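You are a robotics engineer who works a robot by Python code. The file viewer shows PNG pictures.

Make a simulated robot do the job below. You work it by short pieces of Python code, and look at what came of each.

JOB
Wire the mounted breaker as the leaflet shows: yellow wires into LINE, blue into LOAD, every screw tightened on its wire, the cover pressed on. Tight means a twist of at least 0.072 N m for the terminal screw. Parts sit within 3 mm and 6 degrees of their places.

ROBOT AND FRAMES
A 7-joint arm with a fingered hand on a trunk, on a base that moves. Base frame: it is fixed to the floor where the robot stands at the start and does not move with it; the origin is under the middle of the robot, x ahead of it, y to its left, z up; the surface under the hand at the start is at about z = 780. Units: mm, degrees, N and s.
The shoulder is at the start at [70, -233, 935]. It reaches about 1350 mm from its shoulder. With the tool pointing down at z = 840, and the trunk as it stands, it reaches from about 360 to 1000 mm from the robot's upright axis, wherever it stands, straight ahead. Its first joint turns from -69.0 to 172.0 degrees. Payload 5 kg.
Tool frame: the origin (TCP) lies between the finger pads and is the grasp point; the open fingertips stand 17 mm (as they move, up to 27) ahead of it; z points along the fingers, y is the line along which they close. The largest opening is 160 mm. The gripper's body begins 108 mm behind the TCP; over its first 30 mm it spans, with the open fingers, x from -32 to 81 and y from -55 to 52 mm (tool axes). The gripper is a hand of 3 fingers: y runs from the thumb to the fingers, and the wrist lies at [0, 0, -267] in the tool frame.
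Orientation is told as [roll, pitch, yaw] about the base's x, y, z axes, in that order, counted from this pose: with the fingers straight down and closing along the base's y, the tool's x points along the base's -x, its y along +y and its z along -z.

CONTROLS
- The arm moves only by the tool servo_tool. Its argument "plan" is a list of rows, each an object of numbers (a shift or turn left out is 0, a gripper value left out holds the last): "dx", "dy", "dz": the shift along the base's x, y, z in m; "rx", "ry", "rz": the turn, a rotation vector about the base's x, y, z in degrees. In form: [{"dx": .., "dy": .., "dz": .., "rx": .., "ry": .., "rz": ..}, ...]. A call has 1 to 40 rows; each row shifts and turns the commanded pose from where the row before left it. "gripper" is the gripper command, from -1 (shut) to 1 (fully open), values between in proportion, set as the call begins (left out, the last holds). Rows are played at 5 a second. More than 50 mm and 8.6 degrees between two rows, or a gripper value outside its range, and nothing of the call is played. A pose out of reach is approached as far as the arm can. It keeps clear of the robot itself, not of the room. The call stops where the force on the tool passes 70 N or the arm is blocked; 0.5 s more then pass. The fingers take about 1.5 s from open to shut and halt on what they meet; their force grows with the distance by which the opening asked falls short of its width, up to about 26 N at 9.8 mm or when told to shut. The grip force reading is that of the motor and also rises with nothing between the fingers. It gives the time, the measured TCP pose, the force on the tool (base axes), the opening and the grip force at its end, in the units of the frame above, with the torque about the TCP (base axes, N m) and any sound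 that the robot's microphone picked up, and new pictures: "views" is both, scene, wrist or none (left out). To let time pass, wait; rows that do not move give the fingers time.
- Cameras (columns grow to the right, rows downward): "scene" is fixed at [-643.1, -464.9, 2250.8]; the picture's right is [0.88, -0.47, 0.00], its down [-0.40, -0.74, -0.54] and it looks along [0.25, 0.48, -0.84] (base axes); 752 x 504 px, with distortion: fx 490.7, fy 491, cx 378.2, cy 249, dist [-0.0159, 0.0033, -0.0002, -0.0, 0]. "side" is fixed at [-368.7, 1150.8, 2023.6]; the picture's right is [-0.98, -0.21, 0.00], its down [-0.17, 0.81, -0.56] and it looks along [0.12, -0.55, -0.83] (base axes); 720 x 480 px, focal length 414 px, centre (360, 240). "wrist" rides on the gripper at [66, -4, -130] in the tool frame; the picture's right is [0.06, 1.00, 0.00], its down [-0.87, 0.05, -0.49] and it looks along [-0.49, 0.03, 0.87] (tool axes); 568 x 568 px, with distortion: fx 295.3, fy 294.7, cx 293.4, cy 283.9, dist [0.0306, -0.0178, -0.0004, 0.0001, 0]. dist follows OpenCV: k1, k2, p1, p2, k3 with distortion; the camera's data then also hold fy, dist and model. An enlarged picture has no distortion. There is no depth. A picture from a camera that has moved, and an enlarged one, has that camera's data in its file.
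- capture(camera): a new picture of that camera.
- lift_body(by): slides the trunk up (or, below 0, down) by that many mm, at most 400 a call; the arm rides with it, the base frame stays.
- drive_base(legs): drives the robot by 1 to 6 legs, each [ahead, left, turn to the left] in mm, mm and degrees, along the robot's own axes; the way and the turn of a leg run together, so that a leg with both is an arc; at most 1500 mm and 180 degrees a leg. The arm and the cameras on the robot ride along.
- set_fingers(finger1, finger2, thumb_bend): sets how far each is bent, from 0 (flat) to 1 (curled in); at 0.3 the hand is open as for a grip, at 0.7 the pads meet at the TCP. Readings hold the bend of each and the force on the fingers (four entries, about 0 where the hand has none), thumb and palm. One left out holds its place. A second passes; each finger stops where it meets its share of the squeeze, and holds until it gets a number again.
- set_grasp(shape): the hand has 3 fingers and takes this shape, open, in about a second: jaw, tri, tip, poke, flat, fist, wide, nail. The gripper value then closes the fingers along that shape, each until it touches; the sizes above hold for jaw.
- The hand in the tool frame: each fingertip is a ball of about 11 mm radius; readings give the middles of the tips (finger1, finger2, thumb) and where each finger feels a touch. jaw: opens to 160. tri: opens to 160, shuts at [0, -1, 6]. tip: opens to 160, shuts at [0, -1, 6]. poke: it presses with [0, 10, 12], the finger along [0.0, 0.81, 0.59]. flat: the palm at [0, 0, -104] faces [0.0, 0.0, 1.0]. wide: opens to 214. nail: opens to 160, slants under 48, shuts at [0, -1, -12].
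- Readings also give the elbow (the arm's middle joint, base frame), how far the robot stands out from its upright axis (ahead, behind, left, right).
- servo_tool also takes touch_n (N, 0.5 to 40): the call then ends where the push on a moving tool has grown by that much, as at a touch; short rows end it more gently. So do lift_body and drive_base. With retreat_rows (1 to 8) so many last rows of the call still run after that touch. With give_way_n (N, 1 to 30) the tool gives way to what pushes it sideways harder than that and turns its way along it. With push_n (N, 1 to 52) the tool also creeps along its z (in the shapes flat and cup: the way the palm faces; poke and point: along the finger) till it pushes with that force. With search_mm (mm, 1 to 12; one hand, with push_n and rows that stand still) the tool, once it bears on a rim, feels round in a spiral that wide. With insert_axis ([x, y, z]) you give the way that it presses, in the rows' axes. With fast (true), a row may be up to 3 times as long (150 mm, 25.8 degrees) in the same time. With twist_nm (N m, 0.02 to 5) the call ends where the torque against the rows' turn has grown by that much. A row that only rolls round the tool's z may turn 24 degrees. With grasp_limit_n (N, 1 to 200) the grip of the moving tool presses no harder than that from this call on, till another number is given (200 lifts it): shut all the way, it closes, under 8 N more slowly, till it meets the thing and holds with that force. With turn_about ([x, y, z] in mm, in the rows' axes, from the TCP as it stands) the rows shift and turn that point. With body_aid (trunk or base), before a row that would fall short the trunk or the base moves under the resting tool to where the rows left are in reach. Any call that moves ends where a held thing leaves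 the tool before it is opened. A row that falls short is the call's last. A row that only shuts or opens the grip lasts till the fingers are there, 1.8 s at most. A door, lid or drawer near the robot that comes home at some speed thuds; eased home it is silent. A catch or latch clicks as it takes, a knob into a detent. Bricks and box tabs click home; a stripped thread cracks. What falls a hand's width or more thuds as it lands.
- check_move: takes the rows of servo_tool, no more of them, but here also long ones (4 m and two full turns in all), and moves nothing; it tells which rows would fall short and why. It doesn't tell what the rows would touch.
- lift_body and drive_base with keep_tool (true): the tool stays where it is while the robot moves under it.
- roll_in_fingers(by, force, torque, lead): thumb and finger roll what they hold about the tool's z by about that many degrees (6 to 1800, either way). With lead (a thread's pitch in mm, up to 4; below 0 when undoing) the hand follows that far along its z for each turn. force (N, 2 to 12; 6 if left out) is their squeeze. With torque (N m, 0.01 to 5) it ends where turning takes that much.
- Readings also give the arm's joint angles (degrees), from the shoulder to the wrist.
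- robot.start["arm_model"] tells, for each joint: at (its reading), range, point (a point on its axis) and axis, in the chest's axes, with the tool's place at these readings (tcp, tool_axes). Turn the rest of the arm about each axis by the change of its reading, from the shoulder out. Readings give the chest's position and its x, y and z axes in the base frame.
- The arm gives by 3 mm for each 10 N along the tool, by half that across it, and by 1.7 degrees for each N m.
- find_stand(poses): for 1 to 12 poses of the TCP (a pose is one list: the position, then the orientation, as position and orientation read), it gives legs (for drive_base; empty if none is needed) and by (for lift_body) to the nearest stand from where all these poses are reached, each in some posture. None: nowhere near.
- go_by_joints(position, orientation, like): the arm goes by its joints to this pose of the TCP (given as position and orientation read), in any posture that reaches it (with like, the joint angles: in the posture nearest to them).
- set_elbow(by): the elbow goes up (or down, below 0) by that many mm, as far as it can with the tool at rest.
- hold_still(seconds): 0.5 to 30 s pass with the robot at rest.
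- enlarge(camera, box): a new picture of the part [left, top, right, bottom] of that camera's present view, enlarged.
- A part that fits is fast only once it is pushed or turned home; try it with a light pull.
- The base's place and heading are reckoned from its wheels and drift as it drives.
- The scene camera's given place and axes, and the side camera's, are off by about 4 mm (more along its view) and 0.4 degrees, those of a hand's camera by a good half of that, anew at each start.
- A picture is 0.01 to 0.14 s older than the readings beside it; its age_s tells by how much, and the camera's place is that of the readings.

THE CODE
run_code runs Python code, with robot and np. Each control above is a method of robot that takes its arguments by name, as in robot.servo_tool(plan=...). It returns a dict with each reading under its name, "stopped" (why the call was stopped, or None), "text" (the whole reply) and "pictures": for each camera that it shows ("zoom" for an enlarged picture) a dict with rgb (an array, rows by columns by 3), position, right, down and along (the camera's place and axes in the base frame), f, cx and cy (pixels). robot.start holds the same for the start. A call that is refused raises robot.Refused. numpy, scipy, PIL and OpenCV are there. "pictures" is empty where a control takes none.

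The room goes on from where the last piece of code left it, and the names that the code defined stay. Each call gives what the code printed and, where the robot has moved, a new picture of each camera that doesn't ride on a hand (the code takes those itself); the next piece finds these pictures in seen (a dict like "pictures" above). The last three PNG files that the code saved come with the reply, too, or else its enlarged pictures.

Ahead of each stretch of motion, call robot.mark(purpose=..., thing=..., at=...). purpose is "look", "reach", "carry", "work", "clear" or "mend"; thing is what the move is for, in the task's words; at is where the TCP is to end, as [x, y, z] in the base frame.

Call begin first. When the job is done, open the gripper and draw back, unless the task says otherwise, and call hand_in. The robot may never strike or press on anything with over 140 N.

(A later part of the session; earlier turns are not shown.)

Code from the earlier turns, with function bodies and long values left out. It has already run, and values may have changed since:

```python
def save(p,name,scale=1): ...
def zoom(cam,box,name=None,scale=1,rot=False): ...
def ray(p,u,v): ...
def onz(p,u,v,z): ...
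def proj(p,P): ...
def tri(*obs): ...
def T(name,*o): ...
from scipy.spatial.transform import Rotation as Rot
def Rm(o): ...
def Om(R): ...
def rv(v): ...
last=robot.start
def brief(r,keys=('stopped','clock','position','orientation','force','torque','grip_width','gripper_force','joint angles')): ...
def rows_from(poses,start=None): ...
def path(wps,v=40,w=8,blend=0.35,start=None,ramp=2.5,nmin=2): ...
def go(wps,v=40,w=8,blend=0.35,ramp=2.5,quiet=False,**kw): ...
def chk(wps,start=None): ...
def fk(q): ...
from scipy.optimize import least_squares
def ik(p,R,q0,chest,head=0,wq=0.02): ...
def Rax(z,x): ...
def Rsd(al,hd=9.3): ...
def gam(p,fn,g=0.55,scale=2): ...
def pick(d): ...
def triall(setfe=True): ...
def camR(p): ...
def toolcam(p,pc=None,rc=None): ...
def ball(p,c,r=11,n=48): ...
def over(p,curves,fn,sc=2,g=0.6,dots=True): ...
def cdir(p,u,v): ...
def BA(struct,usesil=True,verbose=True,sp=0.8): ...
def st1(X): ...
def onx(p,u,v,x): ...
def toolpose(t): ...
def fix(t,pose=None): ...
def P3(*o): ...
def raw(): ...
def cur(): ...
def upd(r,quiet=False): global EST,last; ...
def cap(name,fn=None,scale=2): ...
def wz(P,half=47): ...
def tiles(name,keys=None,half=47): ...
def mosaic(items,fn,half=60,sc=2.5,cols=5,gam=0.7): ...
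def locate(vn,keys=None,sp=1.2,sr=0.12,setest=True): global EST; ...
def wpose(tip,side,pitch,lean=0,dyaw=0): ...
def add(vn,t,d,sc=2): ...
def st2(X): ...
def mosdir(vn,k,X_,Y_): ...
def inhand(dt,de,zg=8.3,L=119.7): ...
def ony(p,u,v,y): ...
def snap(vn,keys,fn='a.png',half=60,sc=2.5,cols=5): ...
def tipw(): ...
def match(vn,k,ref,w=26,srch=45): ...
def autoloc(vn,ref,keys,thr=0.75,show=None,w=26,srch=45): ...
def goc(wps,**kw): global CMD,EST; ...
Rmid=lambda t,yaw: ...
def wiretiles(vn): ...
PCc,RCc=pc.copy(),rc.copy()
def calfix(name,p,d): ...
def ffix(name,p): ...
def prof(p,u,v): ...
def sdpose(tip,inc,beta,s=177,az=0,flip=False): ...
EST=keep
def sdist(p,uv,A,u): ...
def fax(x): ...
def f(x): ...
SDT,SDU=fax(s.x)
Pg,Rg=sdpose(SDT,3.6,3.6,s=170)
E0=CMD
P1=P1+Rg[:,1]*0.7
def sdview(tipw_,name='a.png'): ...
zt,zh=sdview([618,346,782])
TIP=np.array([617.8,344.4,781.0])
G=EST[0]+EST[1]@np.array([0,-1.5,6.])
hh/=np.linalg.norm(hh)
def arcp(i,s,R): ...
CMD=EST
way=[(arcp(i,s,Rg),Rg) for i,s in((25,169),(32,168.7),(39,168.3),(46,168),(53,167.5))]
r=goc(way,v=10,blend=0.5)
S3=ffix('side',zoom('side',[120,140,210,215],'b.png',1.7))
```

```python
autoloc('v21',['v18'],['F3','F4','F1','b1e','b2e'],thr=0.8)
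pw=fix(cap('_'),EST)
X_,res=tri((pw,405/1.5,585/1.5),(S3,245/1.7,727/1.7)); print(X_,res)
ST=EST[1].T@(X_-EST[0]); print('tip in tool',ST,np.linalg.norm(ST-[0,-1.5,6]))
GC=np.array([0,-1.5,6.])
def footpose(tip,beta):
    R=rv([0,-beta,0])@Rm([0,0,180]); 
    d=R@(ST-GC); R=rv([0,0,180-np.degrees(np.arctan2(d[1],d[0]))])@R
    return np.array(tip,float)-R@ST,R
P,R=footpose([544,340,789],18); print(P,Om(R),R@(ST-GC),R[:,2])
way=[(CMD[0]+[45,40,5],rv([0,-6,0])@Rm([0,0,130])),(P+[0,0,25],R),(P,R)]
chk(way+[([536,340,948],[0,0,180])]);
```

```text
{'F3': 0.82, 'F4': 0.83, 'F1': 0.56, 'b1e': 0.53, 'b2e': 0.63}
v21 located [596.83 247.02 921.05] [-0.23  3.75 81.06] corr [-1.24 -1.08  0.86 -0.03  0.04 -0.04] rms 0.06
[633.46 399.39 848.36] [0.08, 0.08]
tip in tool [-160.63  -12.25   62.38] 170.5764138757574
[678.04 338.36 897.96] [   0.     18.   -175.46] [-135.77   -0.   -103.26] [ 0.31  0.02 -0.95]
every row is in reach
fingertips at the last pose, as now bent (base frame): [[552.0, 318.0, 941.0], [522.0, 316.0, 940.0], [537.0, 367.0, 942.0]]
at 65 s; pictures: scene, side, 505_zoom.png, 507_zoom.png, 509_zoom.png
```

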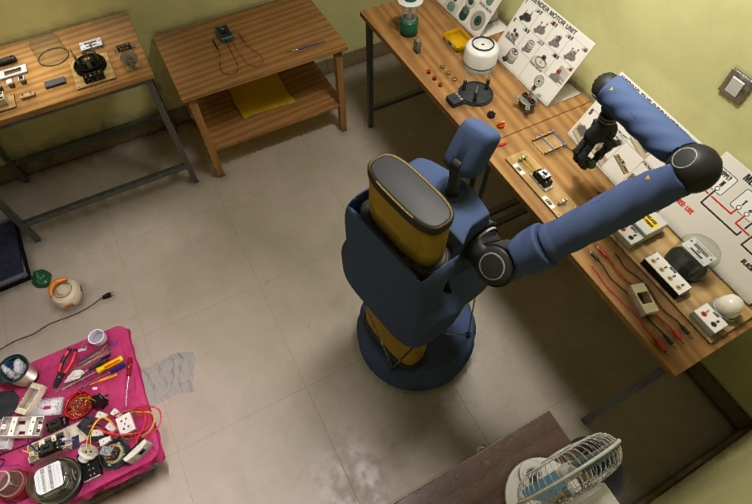

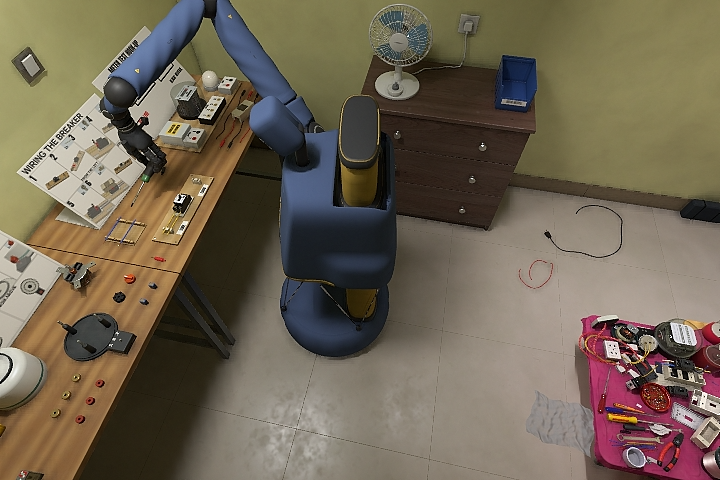

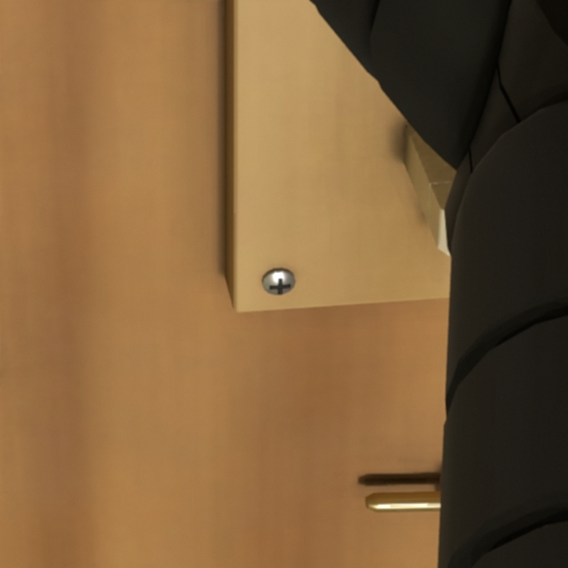

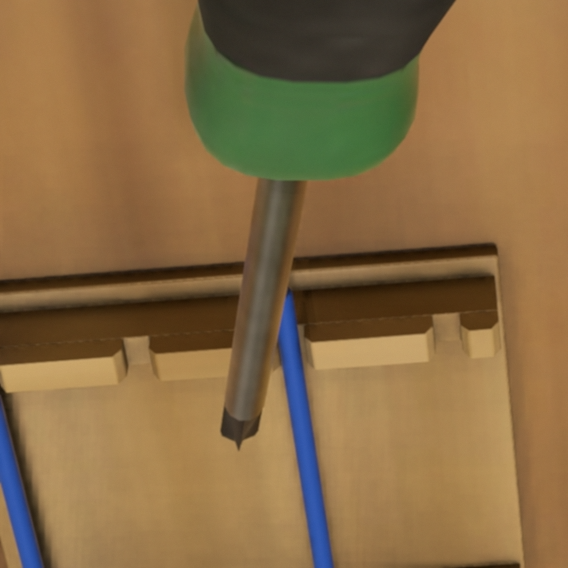

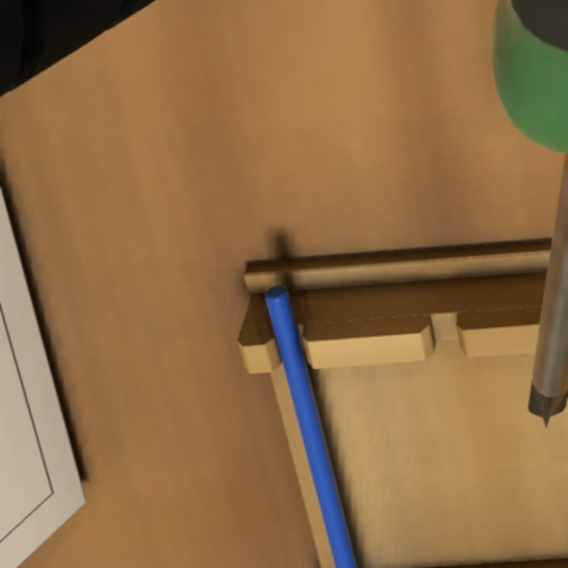

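```python
def trace(way,pt,v,w,start):
    rows=path(way,v,w,start=start); p,Q=start; tp=[]
    for x in rows:
        p=p+1000*np.array([x['dx'],x['dy'],x['dz']]);Q=rv([x['rx'],x['ry'],x['rz']])@Q;tp.append(p+Q@pt)
    return np.array(tp)
CMD=EST
def bytip(tip,R): return np.array(tip,float)-R@ST,R
Rh=Rot.from_rotvec(0.5*Rot.from_matrix(R@EST[1].T).as_rotvec()).as_matrix()@EST[1]
way=[bytip([590,375,838],Rh),bytip([552,341,803],R),(P,R)]
tp=trace(way,ST,12,6,CMD); print(tp.round(0).tolist())
assert tp[:,0].min()>542 and tp[:,2].min()>787
robot.mark(purpose='carry',thing='screwdriver',at=[round(float(v)) for v in P])
r=goc(way,v=12,w=6); print(r['finger forces'],r.get('touch'),r['fingertips'])
S3=ffix('side',zoom('side',[130,175,200,225],'b.png',1.7))
zt=wz(EST[0]+EST[1]@ST); over(zt,[[proj(toolcam(zt,PCc,RCc),ST)]],'a.png',sc=1.5)
```

```text
[[632.0, 400.0, 848.0], [629.0, 402.0, 848.0], [623.0, 404.0, 847.0], [617.0, 404.0, 846.0], [611.0, 403.0, 845.0], [605.0, 400.0, 844.0], [600.0, 396.0, 842.0], [595.0, 391.0, 841.0], [590.0, 386.0, 838.0], [584.0, 381.0, 836.0], [578.0, 376.0, 833.0], [571.0, 372.0, 829.0], [564.0, 369.0, 825.0], [559.0, 365.0, 821.0], [555.0, 361.0, 817.0], [552.0, 356.0, 813.0], [551.0, 350.0, 809.0], [551.0, 345.0, 805.0], [549.0, 341.0, 797.0], [545.0, 340.0, 791.0], [544.0, 340.0, 789.0]]
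stopped=None | clock=69.5 | position=[680.0, 336.8, 896.3] | orientation=[0.0, 18.1, -175.5] | force=[0.6, -0.8, -1.5] | torque=[-0.01, -0.03, 0.01] | grip_width=26.5 | gripper_force=3.3 | joint angles=[144.0, 20.1, -123.7, 112.3, -61.2, 23.5, -86.7]
   est [679.6  337.65 897.12] [   0.02   18.08 -175.47] cam-tcp [-0.8   1.7   1.64]
[1.3, 2.0, 0.0, 0.1, 3.1, 0.1] [[10.8, 14.6, 5.9], [-14.9, 14.7, 6.2], [-0.2, -16.4, 5.8]] [[14.7, 21.6, 6.4], [-15.1, 24.9, 7.3], [-0.4, -27.1, 5.0]]
at 70 s; pictures: scene, side, b.png, a.png
```

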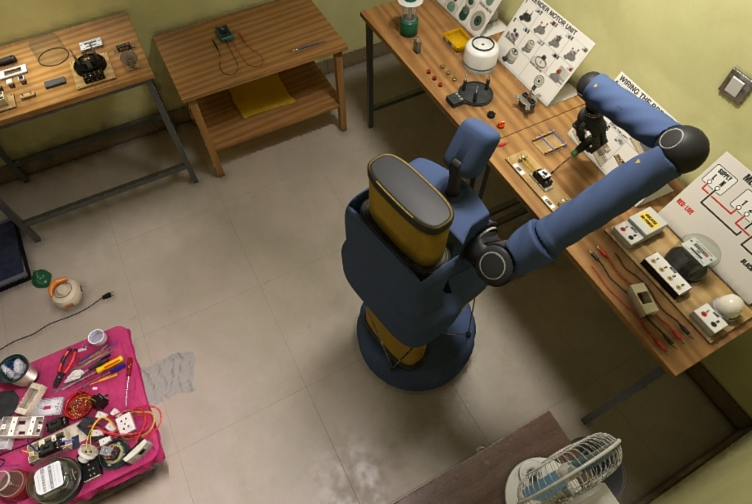

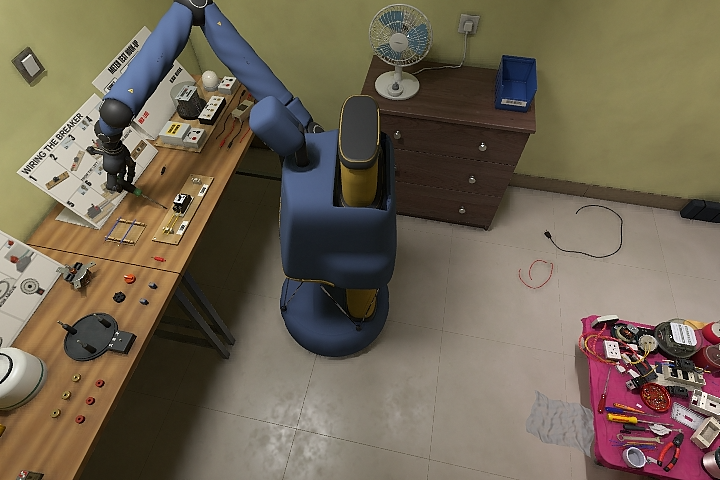

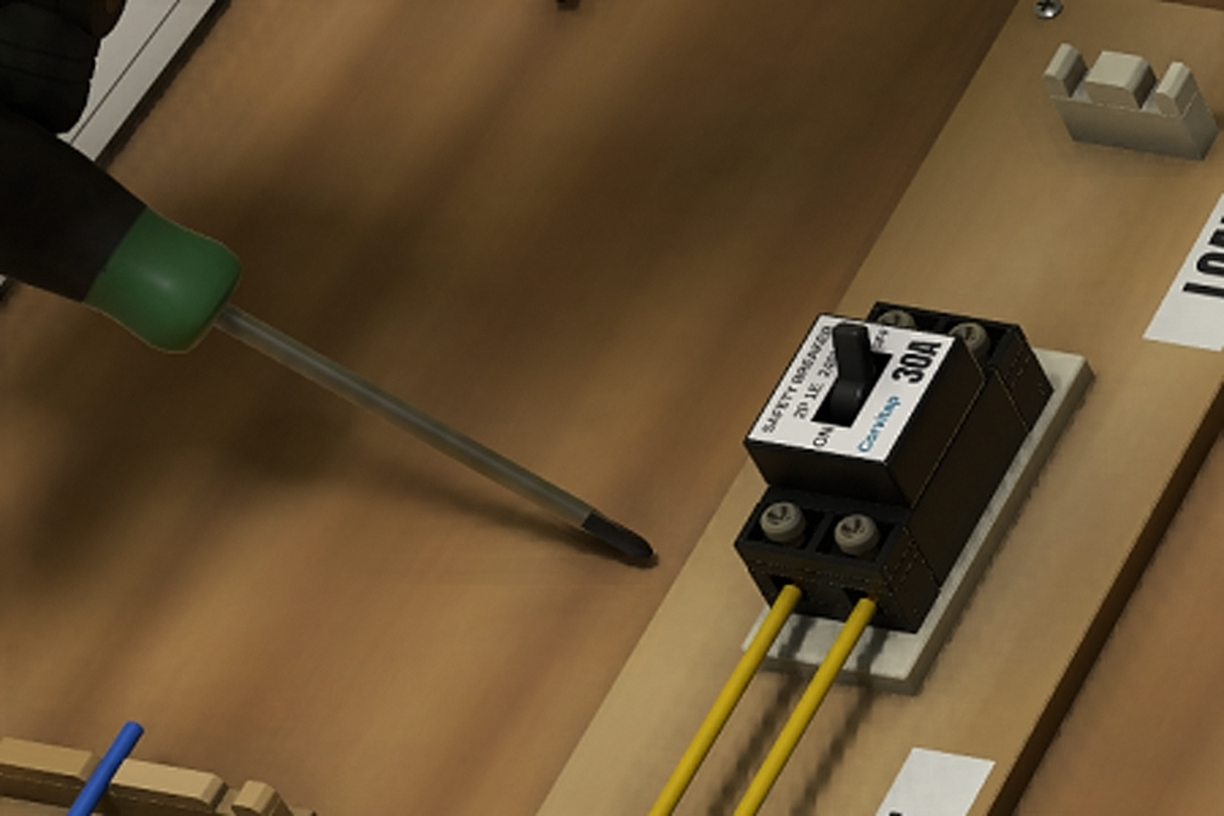

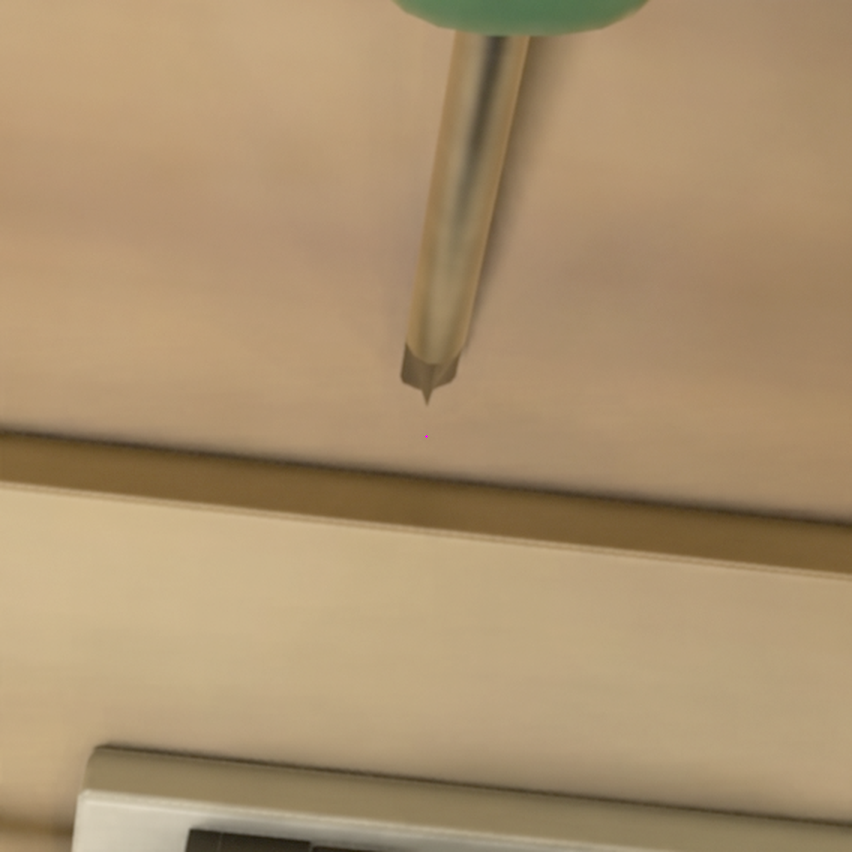

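```python
q=fix(zt,EST)
X_,res=tri((q,428/1.5,392/1.5),(S3,652/1.7,558/1.7)); print('tip',X_,res)
print('edge foot',onz(q,426/1.5,476/1.5,779.7),'edge top',onz(q,426/1.5,526/1.5,790.5))
ST=EST[1].T@(X_-EST[0]); print('tip in tool',ST,np.linalg.norm(ST-GC))
xw=onz(q,426/1.5,526/1.5,790.5)[0]
CMD=EST
d=np.array([xw-2.0,X_[1],781.0])-X_; print(d)
robot.mark(purpose='work',thing='screwdriver',at=[round(float(v)) for v in EST[0]+d])
r=goc([(EST[0]+d,EST[1])],v=1.3,ramp=1,touch_n=1.5); print(r['finger forces'],r.get('touch'),r['fingertips'])
S3=ffix('side',zoom('side',[130,175,200,225],'b.png',1.7))
zt=wz(EST[0]+EST[1]@ST); over(zt,[[proj(toolcam(zt,PCc,RCc),ST)]],'a.png',sc=1.5)
```

```text
tip [548.15 339.75 783.36] [0.06, 0.06]
edge foot [535.88 338.62 779.7 ] edge top [536.86 338.1  790.5 ]
tip in tool [-159.71  -12.5    67.52] 171.50470947777097
[-13.29   0.    -2.36]
stopped=None | clock=72.3 | position=[666.3, 337.3, 894.7] | orientation=[-0.1, 18.1, -175.6] | force=[0.7, -0.5, 0.0] | torque=[-0.03, -0.05, 0.01] | grip_width=26.5 | gripper_force=4.1 | joint angles=[144.2, 20.3, -123.0, 113.8, -61.4, 23.3, -85.3]
   est [666.26 338.07 895.03] [  -0.09   18.02 -175.52] cam-tcp [-0.08  1.55  0.65]
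[1.6, 1.9, 0.0, 0.0, 3.1, 0.0] [[11.1, 15.4, 7.5], [-15.1, 15.2, 5.6], [-0.3, -16.1, 6.1]] [[14.7, 21.6, 6.4], [-15.1, 24.9, 7.3], [-0.4, -27.1, 5.0]]
at 72 s; pictures: scene, side, b.png, a.png
```

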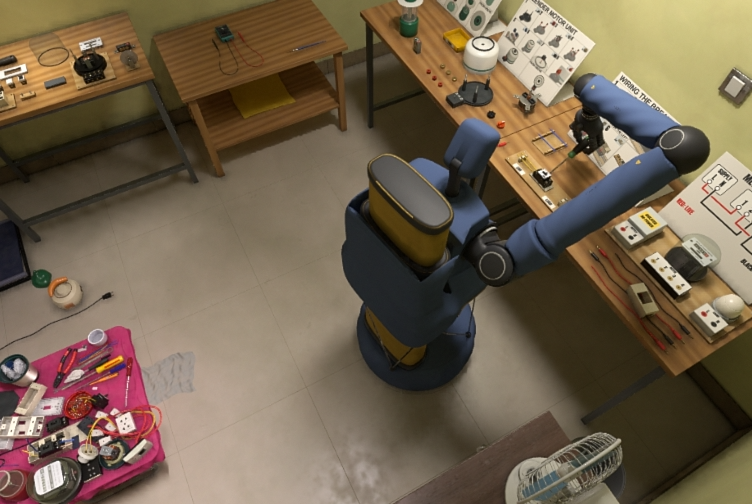

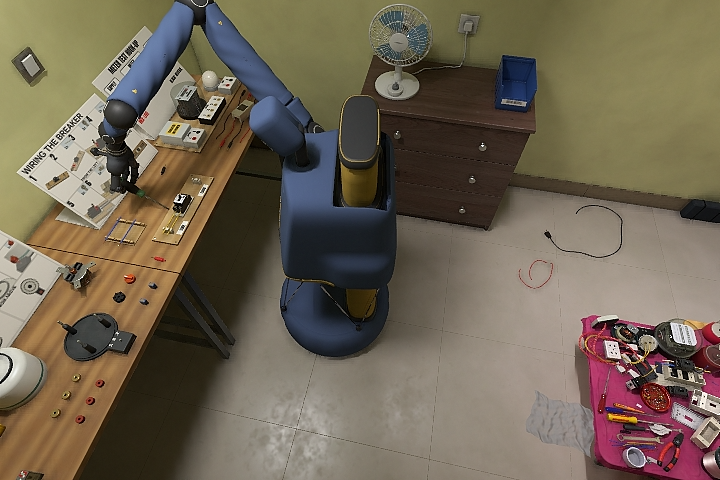

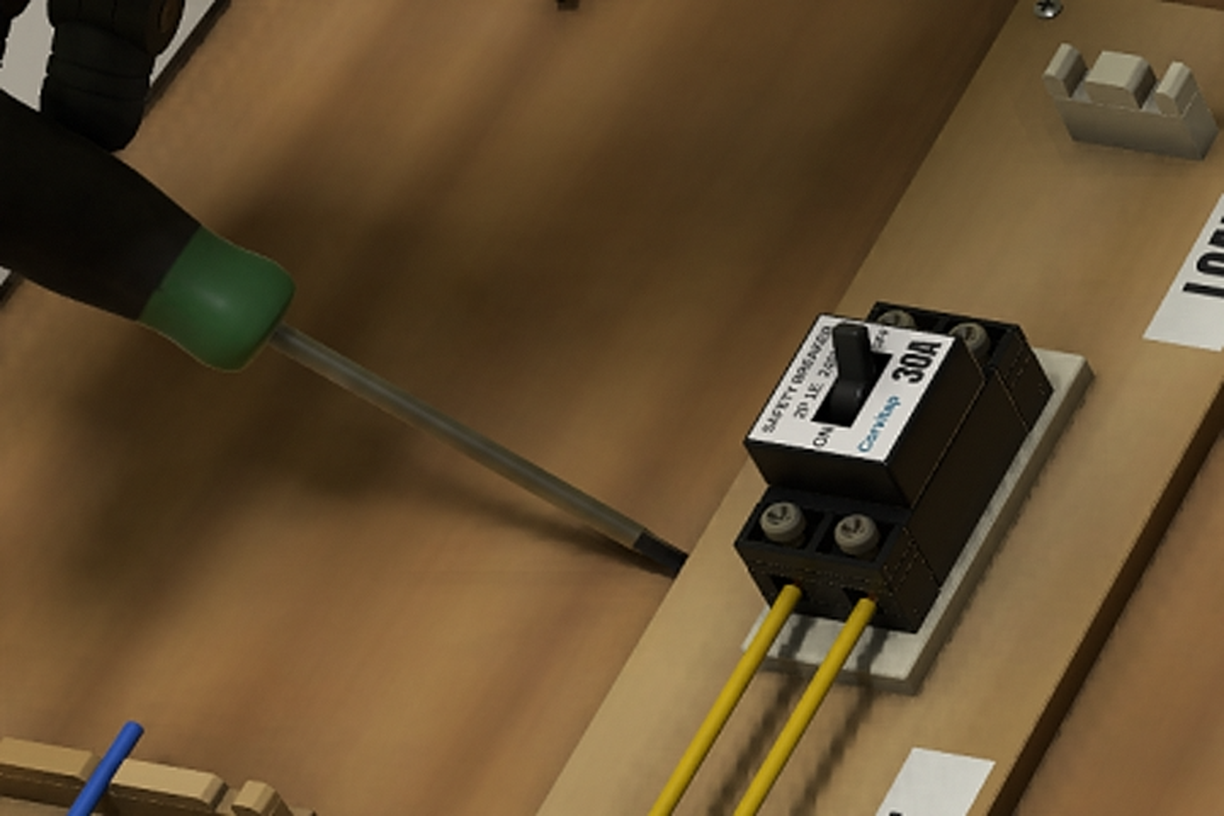

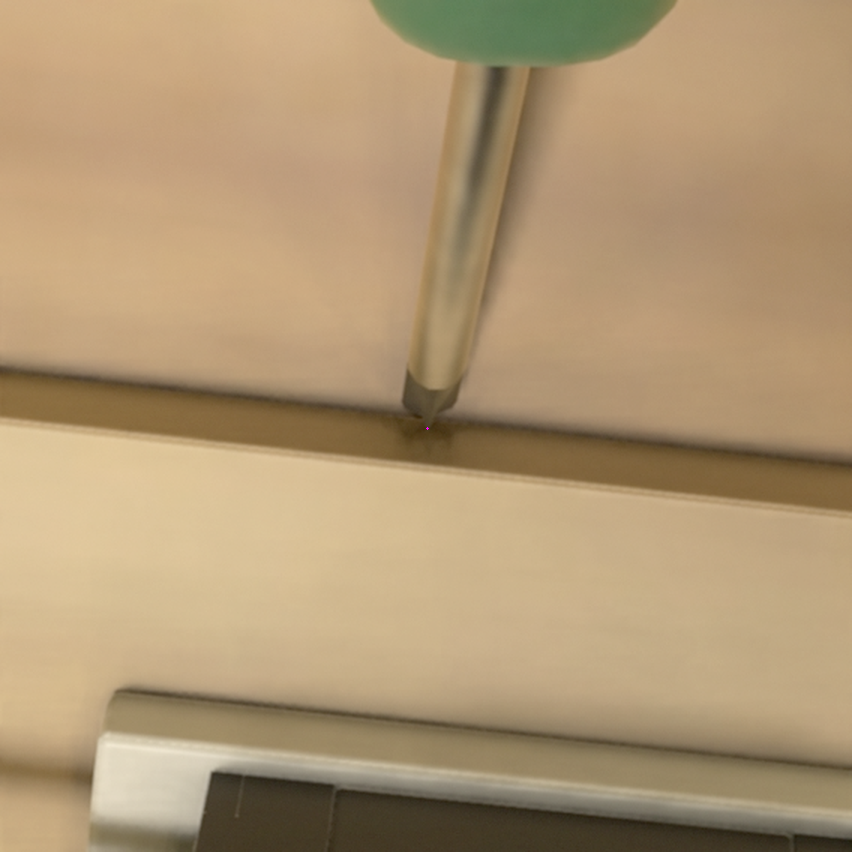

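```python
TIP=np.array([537.5,339.7,780.5]); hh=np.array([-1.,0,0])
G=EST[0]+EST[1]@GC; s0=np.linalg.norm(G-TIP); i0=np.degrees(np.arcsin((G-TIP)[2]/s0)); print(s0,i0,G)
def arcp(i,s,R): return TIP-hh*s*np.cos(np.radians(i))+np.array([0,0,s*np.sin(np.radians(i))])-R@GC
def arcway(ii):
    out=[]
    for i in ii:
        t=(i-i0)/(89.5-i0); R=Rm([0,18*(1-t),184.5]); out.append((arcp(i,s0-0.5-5.5*t,R),R))
    return out
way=arcway([47,53,59,65])
robot.mark(purpose='work',thing='screwdriver',at=[round(float(v)) for v in arcway([89.5])[0][0]])
r=goc(way,v=7,blend=0.5); print(r['finger forces'],r.get('touch'),r['fingertips'])
S3=ffix('side',zoom('side',[110,150,200,225],'b.png',1.7))
save(cap('_'),'a.png',1.5)
```

```text
169.91265466252744 39.82677709081566 [667.99 339.72 889.32]
stopped=None | clock=75.1 | position=[605.5, 339.4, 937.9] | orientation=[0.0, 8.9, -175.4] | force=[0.1, 0.0, -0.7] | torque=[-0.02, -0.04, 0.0] | grip_width=26.1 | gripper_force=3.5 | joint angles=[147.2, 20.6, -120.1, 112.6, -63.9, 37.0, -86.1]
   est [606.16 339.27 937.62] [   0.01    9.05 -175.44] cam-tcp [ 1.33 -0.27 -0.56]
[0.1, 2.3, 0.0, 0.0, 2.6, 0.0] [None, [-13.7, 14.9, 6.4], [-1.4, -15.9, 4.0]] [[15.1, 20.7, 5.9], [-15.1, 24.9, 7.3], [0.2, -25.4, 4.6]]
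at 75 s; pictures: scene, side, b.png, a.png
```

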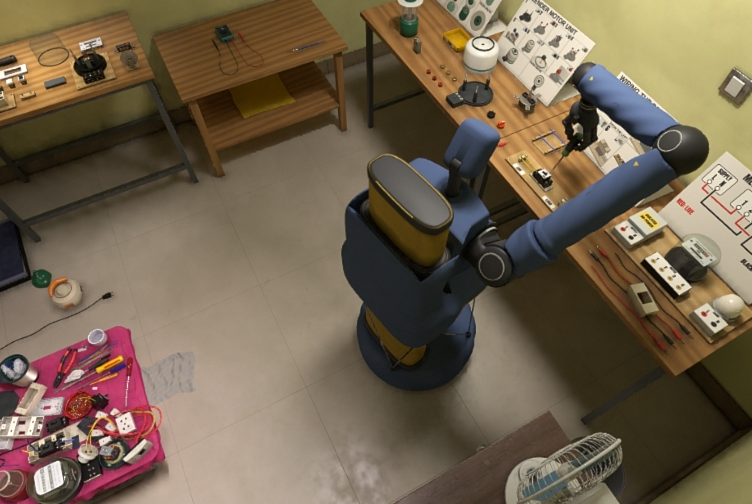

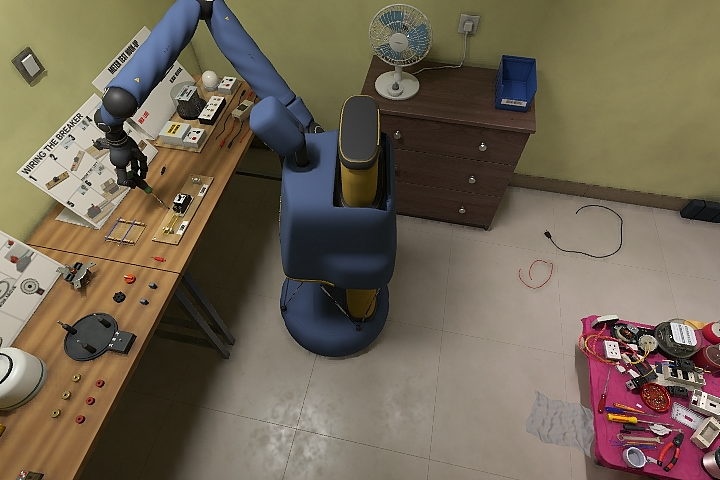

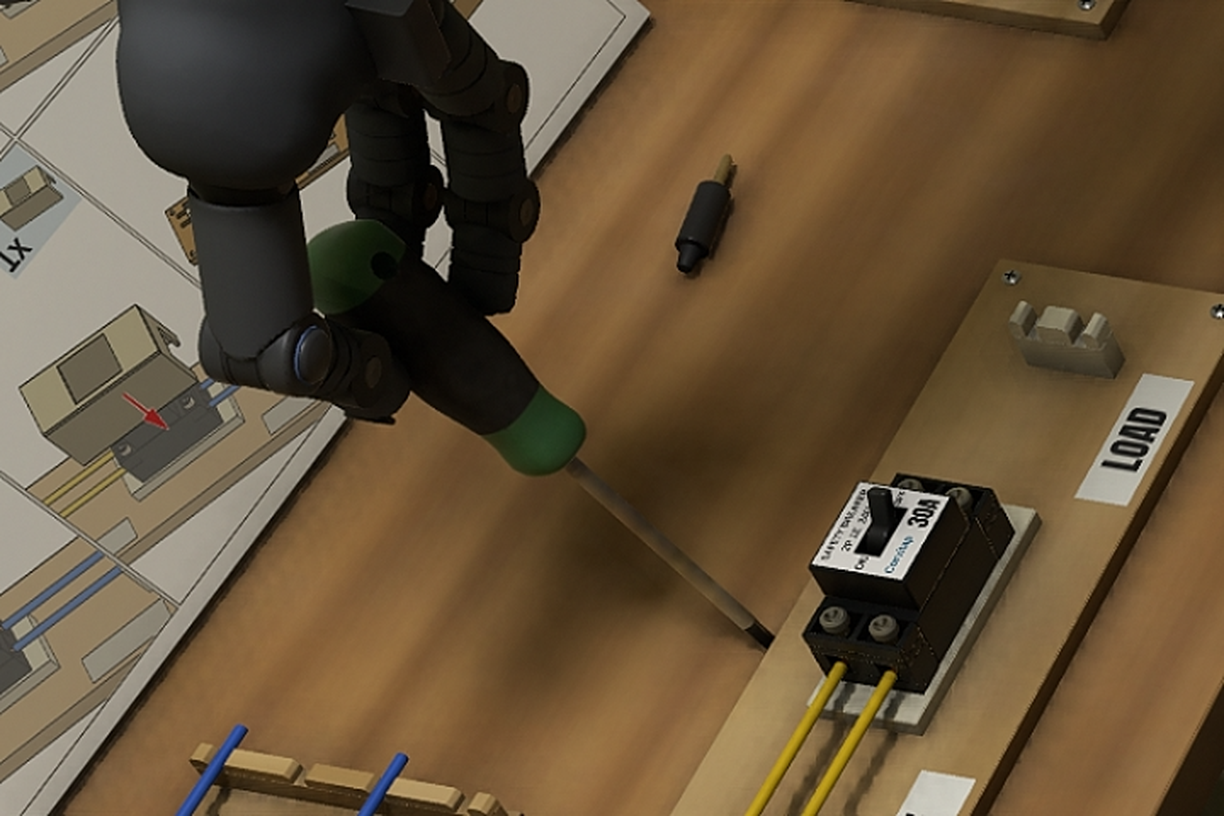

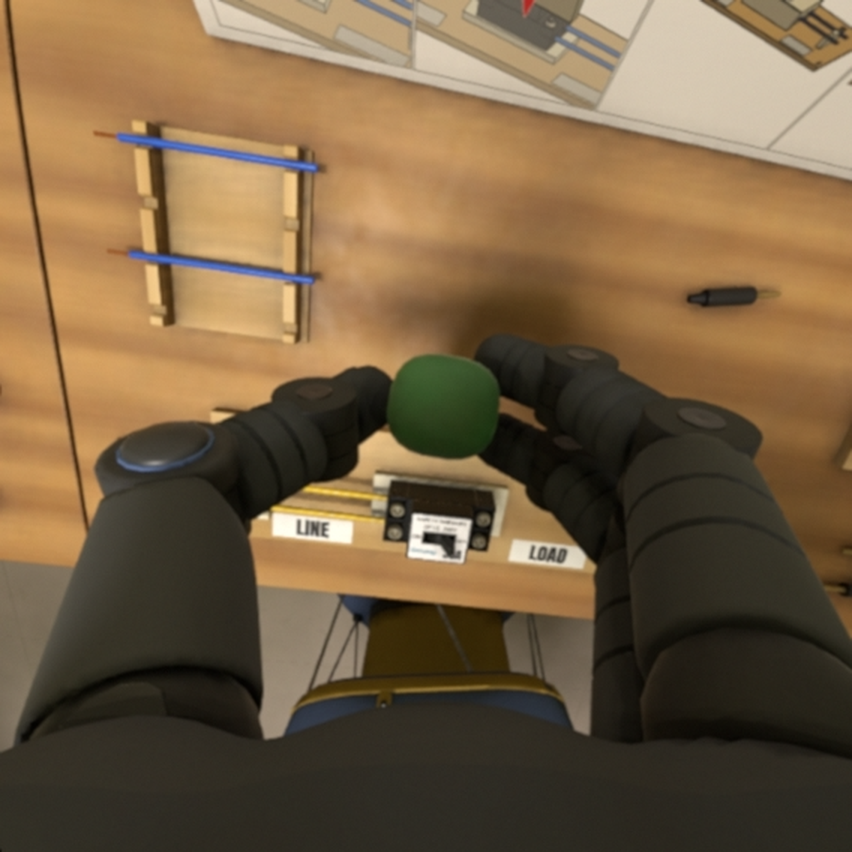

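```python
zh=wz(EST[0]+EST[1]@np.array([0,0,0.]),75); gam(zh,'a.png',0.5,2)
pw=fix(zh,EST)
C4=ffix('scene',zoom('scene',[540,115,624,185],None)); gam(C4,'b.png',0.6,2)
gam(S3,'c.png',0.6,2)
print(last['text'])
```

```text
clock: 75.1
position: [605.5, 339.4, 937.9]
orientation: [0.0, 8.9, -175.4]
force: [0.1, 0.0, -0.7]
torque: [-0.02, -0.04, 0.0]
grip_width: 26.1
gripper_force: 3.5
shape: jaw
bend: [0.65, 0.63, 0.63]
finger forces: [0.1, 2.3, 0.0, 0.0, 2.6, 0.0]
fingertips: [[15.1, 20.7, 5.9], [-15.1, 24.9, 7.3], [0.2, -25.4, 4.6]]
touch: [-, [-13.7, 14.9, 6.4], [-1.4, -15.9, 4.0]]
joint angles: [147.2, 20.6, -120.1, 112.6, -63.9, 37.0, -86.1]
elbow: [389.3, -67.8, 1377.4]
joints allow a turn about the tool's z of: [260.0, -90.0]
trunk travel left (down, up): [-325.0, 615.0]
robot x, y, heading: [-57.4, 255.6, 10.4]
stands out: [729.0, 280.0, 280.0, 494.0]
chest position: [-48.8, 253.3, 933.8]
chest axes: [[0.9836, 0.1805, -0.0037], [-0.1805, 0.9836, 0.0026], [0.0041, -0.0019, 1.0]]
at 75 s; pictures: a.png, b.png, c.png
```

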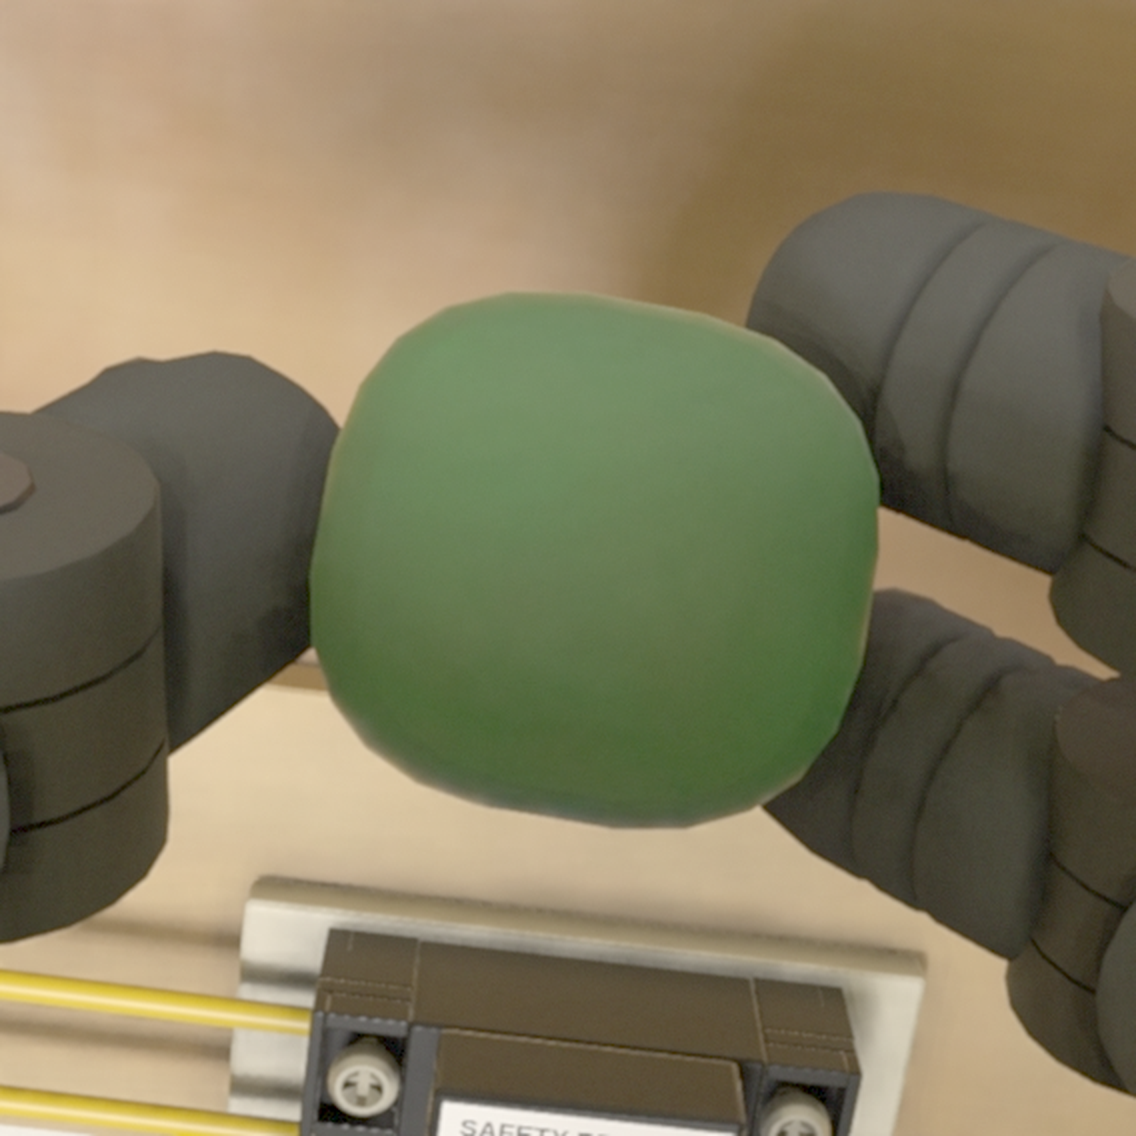

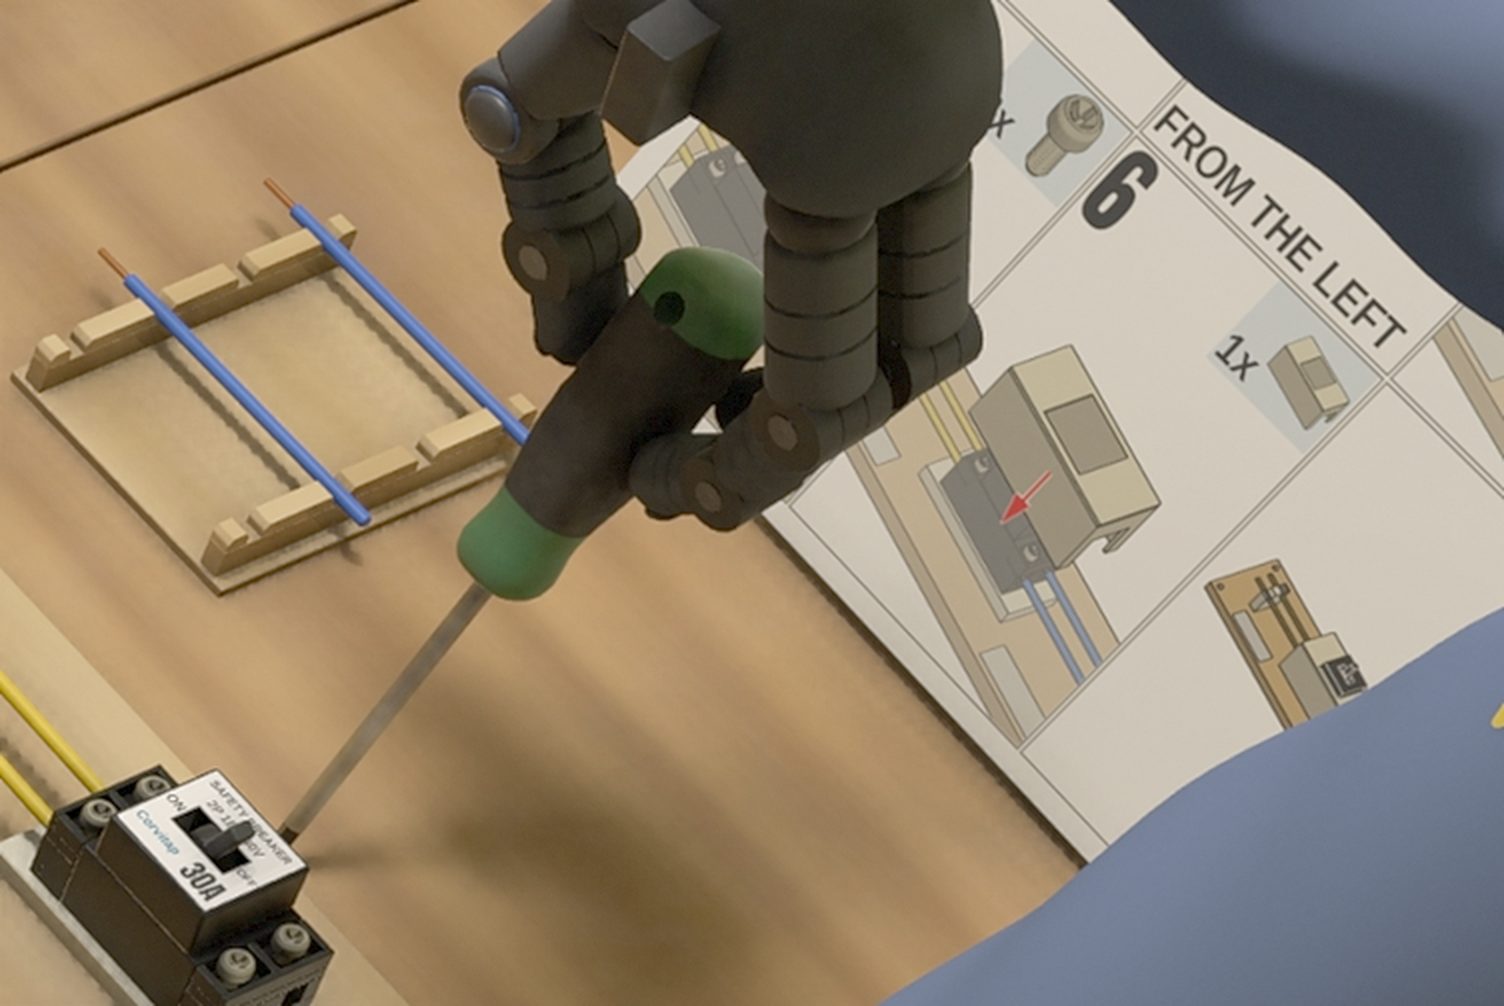

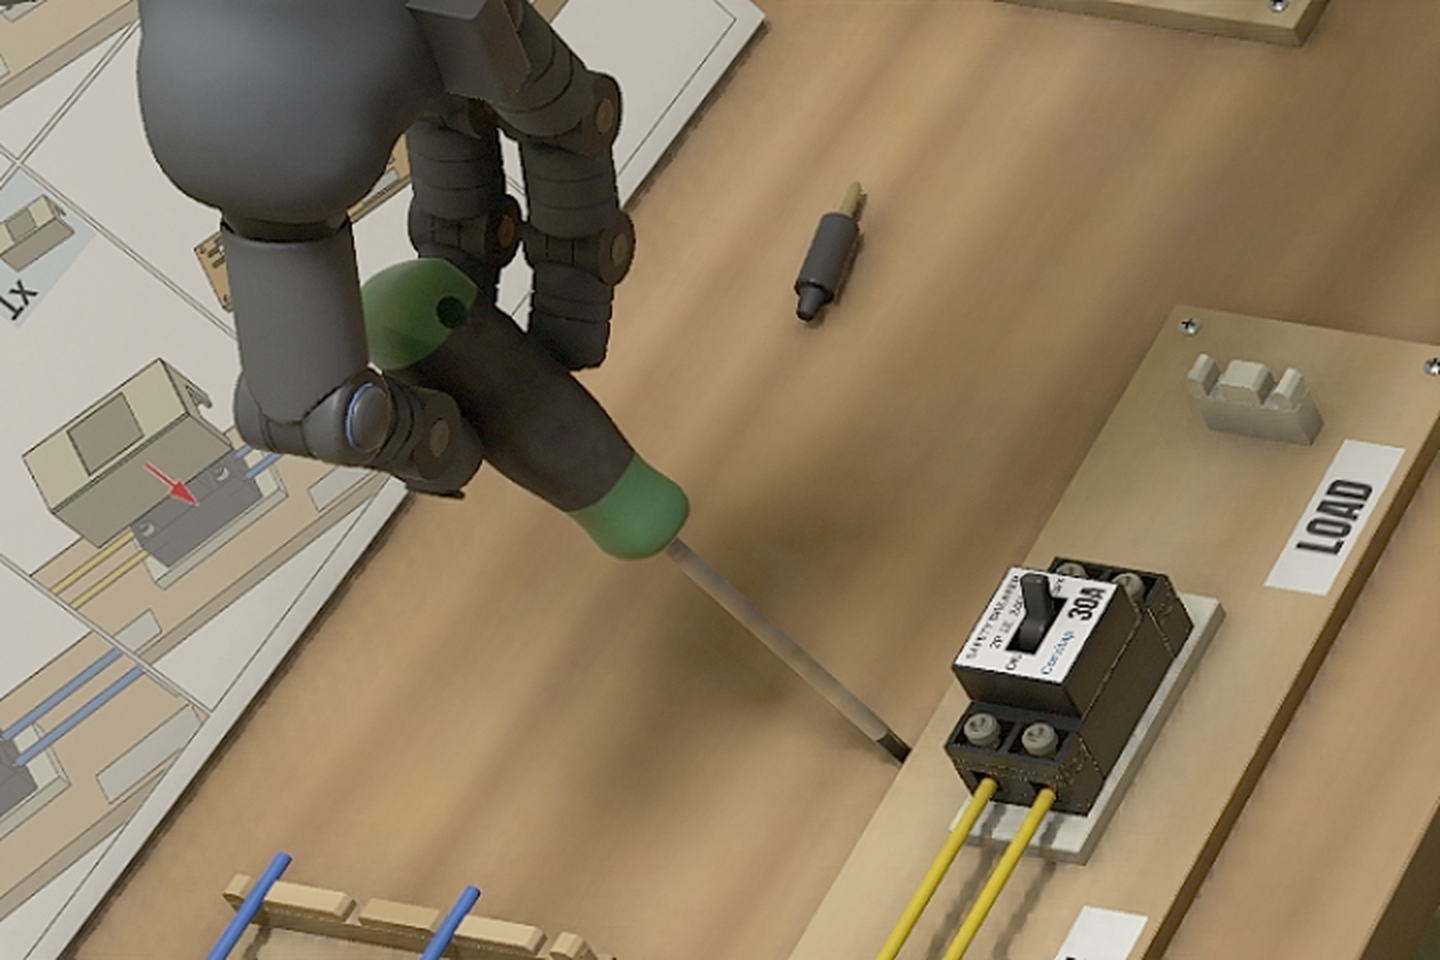

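```python
def fitaxis(pairs,A0,B0,pts=()):
    def un(x):
        A=np.array([x[0],x[1],A0[2]]);u=A-np.array([x[2],x[3],B0[2]]);return A,u/np.linalg.norm(u)
    def f(x):
        A,u=un(x);return [sdist(p,a,A,u)[0]+sdist(p,b,A,u)[0] for p,a,b in pairs]+[0.01*(x[i]-v) for i,v in enumerate([A0[0],A0[1],B0[0],B0[1]])]
    s=least_squares(f,[A0[0],A0[1],B0[0],B0[1]]);print('res',np.round(s.fun[:len(pairs)],1));return un(s.x)
A,u=fitaxis([(C4,(503,487),(583,543)),(C4,(474,585),(490,596)),(C4,(281,828),(297,838)),(C4,(575,370),(678,432)),(S3,(570,512),(633,455)),(S3,(667,551),(681,539)),(S3,(877,741),(891,729)),(pw,(312,560),(878,540)),(pw,(560,293),(620,826))],[537,340,780.5],[606,340,932])
print(A,u,np.degrees(np.arcsin(-u[2])))
At=EST[1].T@(A-EST[0]);ut=EST[1].T@u;print('tool',At,ut)
for nm,c in(('f1',[15,20.7,5.9]),('f2',[-15,24.9,7.3]),('th',[0,-25.4,4.6])):
    d=np.array(c)-At;s=-d@ut;print(nm,'s',round(s,1),'perp',d+s*ut,round(np.linalg.norm(d+s*ut),1))
print('axis at z=6',At+ut*(6-At[2])/ut[2])
```

```text
res [-3.3 -1.1  5.  -3.   1.1 -0.6 -0.8  6.  -2.3]
[541.04 336.89 780.5 ] [-0.37 -0.01 -0.93] 68.56439777950419
tool [-89.01  -2.84 144.92] [-0.51 -0.02  0.86]
f1 s 173.0 perp [16.34 20.48 10.03] 28.1
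f2 s 156.6 perp [-5.38 24.97 -2.65] 25.7
th s 165.7 perp [  5.04 -25.49   2.44] 26.1
axis at z=6 [-7.3   0.01  6.  ]
at 75 s; pictures: none, as the robot has not moved
```

```python
autoloc('v22',['v5','v13','v1'],['LAf','LAn','LBf','SLf','SLn','b1e','b2e','b1t'],thr=0.7,show='a.png')
pw=fix(zh,EST)
o,d=ray(pw,594/2,560/2)
Tc=np.array([537.3,339.7,780.5])
t=least_squares(lambda t:np.linalg.norm(o+d*t[0]-Tc)-188,[130]).x[0];B=o+d*t;u=(Tc-B)/188
print(B,u,np.degrees(np.arcsin(-u[2])),[round(sdist(S3,a,Tc,u)[0]+sdist(S3,b,Tc,u)[0],1) for a,b in(((570,512),(633,455)),((667,551),(681,539)),((877,741),(891,729)))])
At=EST[1].T@(Tc-EST[0]);ut=EST[1].T@u;print('tool',At,ut)
for nm,c in(('f1',[15,20.7,5.9]),('f2',[-15,24.9,7.3]),('th',[0,-25.4,4.6])):
    d=np.array(c)-At;s=-d@ut;print(nm,'s',round(s,1),'perp',d+s*ut,round(np.linalg.norm(d+s*ut),1))
print('axis at z=6',At+ut*(6-At[2])/ut[2])
```

```text
{'LAf': 0.93, 'LAn': 0.81, 'LBf': 0.64, 'SLf': 0.81, 'SLn': 0.79, 'b1e': 0.87, 'b2e': 0.84, 'b1t': 0.52}
v22 located [605.41 341.12 937.33] [  -0.2     9.12 -174.23] corr [-0.75  1.86 -0.29  0.21 -0.05  1.24] rms 0.86
[611.44 340.95 953.26] [-0.39 -0.01 -0.92] 66.7691960939136 [np.float64(-3.2), np.float64(-4.2), np.float64(-2.3)]
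tool [-91.91  -4.93 144.1 ] [-0.53 -0.03  0.85]
f1 s 174.6 perp [13.7  20.37  9.38] 26.3
f2 s 157.6 perp [-7.19 25.09 -3.64] 26.4
th s 166.3 perp [  3.13 -25.48   1.07] 25.7
axis at z=6 [-4.69 -0.01  6.  ]
at 75 s; pictures: a.png
```

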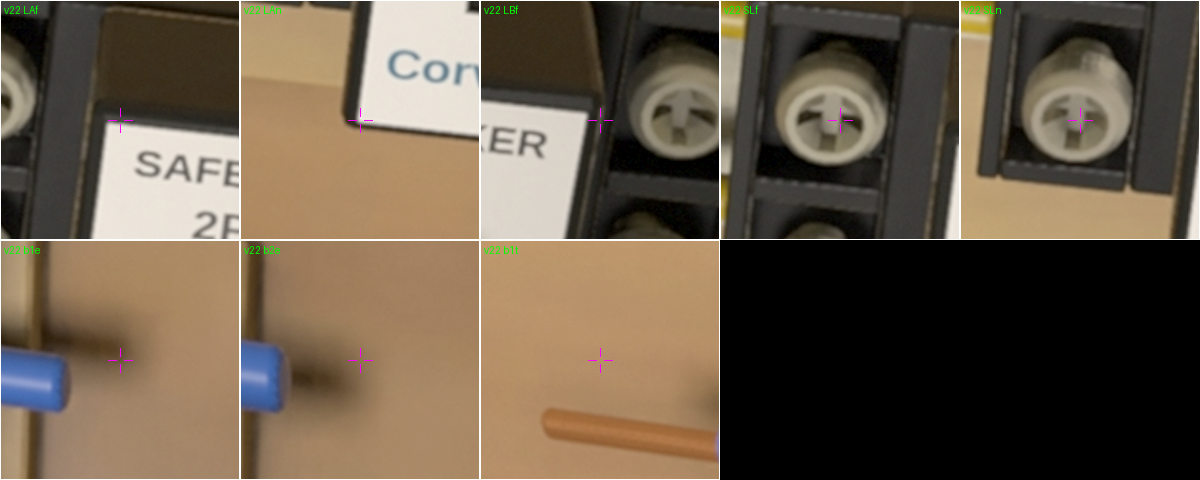

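```python
EST=toolpose(zh); GC=np.array([-4.5,0,6.]); TIP=np.array([538.3,339.7,780.0])
G=EST[0]+EST[1]@GC; s0=np.linalg.norm(G-TIP); i0=np.degrees(np.arcsin((G-TIP)[2]/s0)); print(s0,i0,G)
CMD=EST
way=[]
for t in(0.25,0.5,0.75,1):
    R=Rm([0,9*(1-t),184.5]); way.append((arcp(i0+(89.6-i0)*t,s0+(160.5-s0)*t,R),R))
print(way[-1][0])
r=goc(way,v=7,blend=0.5); print(r['finger forces'],r.get('touch'),r['fingertips'])
S3=ffix('side',zoom('side',[120,140,210,225],None)); gam(S3,'b.png',0.6,2)
zh=wz(EST[0]+EST[1]@np.array([0,0,30.]),80); gam(zh,'a.png',0.5,2)
```

```text
164.13871143227084 66.90680114472389 [602.68 338.99 930.99]
[543.91 340.05 946.5 ]
stopped=None | clock=77.7 | position=[543.9, 338.6, 946.2] | orientation=[-0.3, -0.1, -175.5] | force=[-0.7, 0.7, 0.7] | torque=[0.06, -0.01, 0.02] | grip_width=26.5 | gripper_force=3.0 | joint angles=[147.5, 21.5, -117.2, 113.9, -64.6, 46.6, -83.9]
   est [543.58 338.81 947.1 ] [  -0.2    -0.01 -175.54] cam-tcp [-0.64  0.43  1.79]
[0.0, 2.7, 0.0, 0.1, 3.1, 0.0] [None, [-13.5, 14.9, 5.9], [-2.4, -15.1, 5.0]] [[15.1, 20.2, 5.3], [-14.5, 24.6, 5.9], [-0.4, -25.5, 4.6]]
at 78 s; pictures: scene, side, b.png, a.png
```

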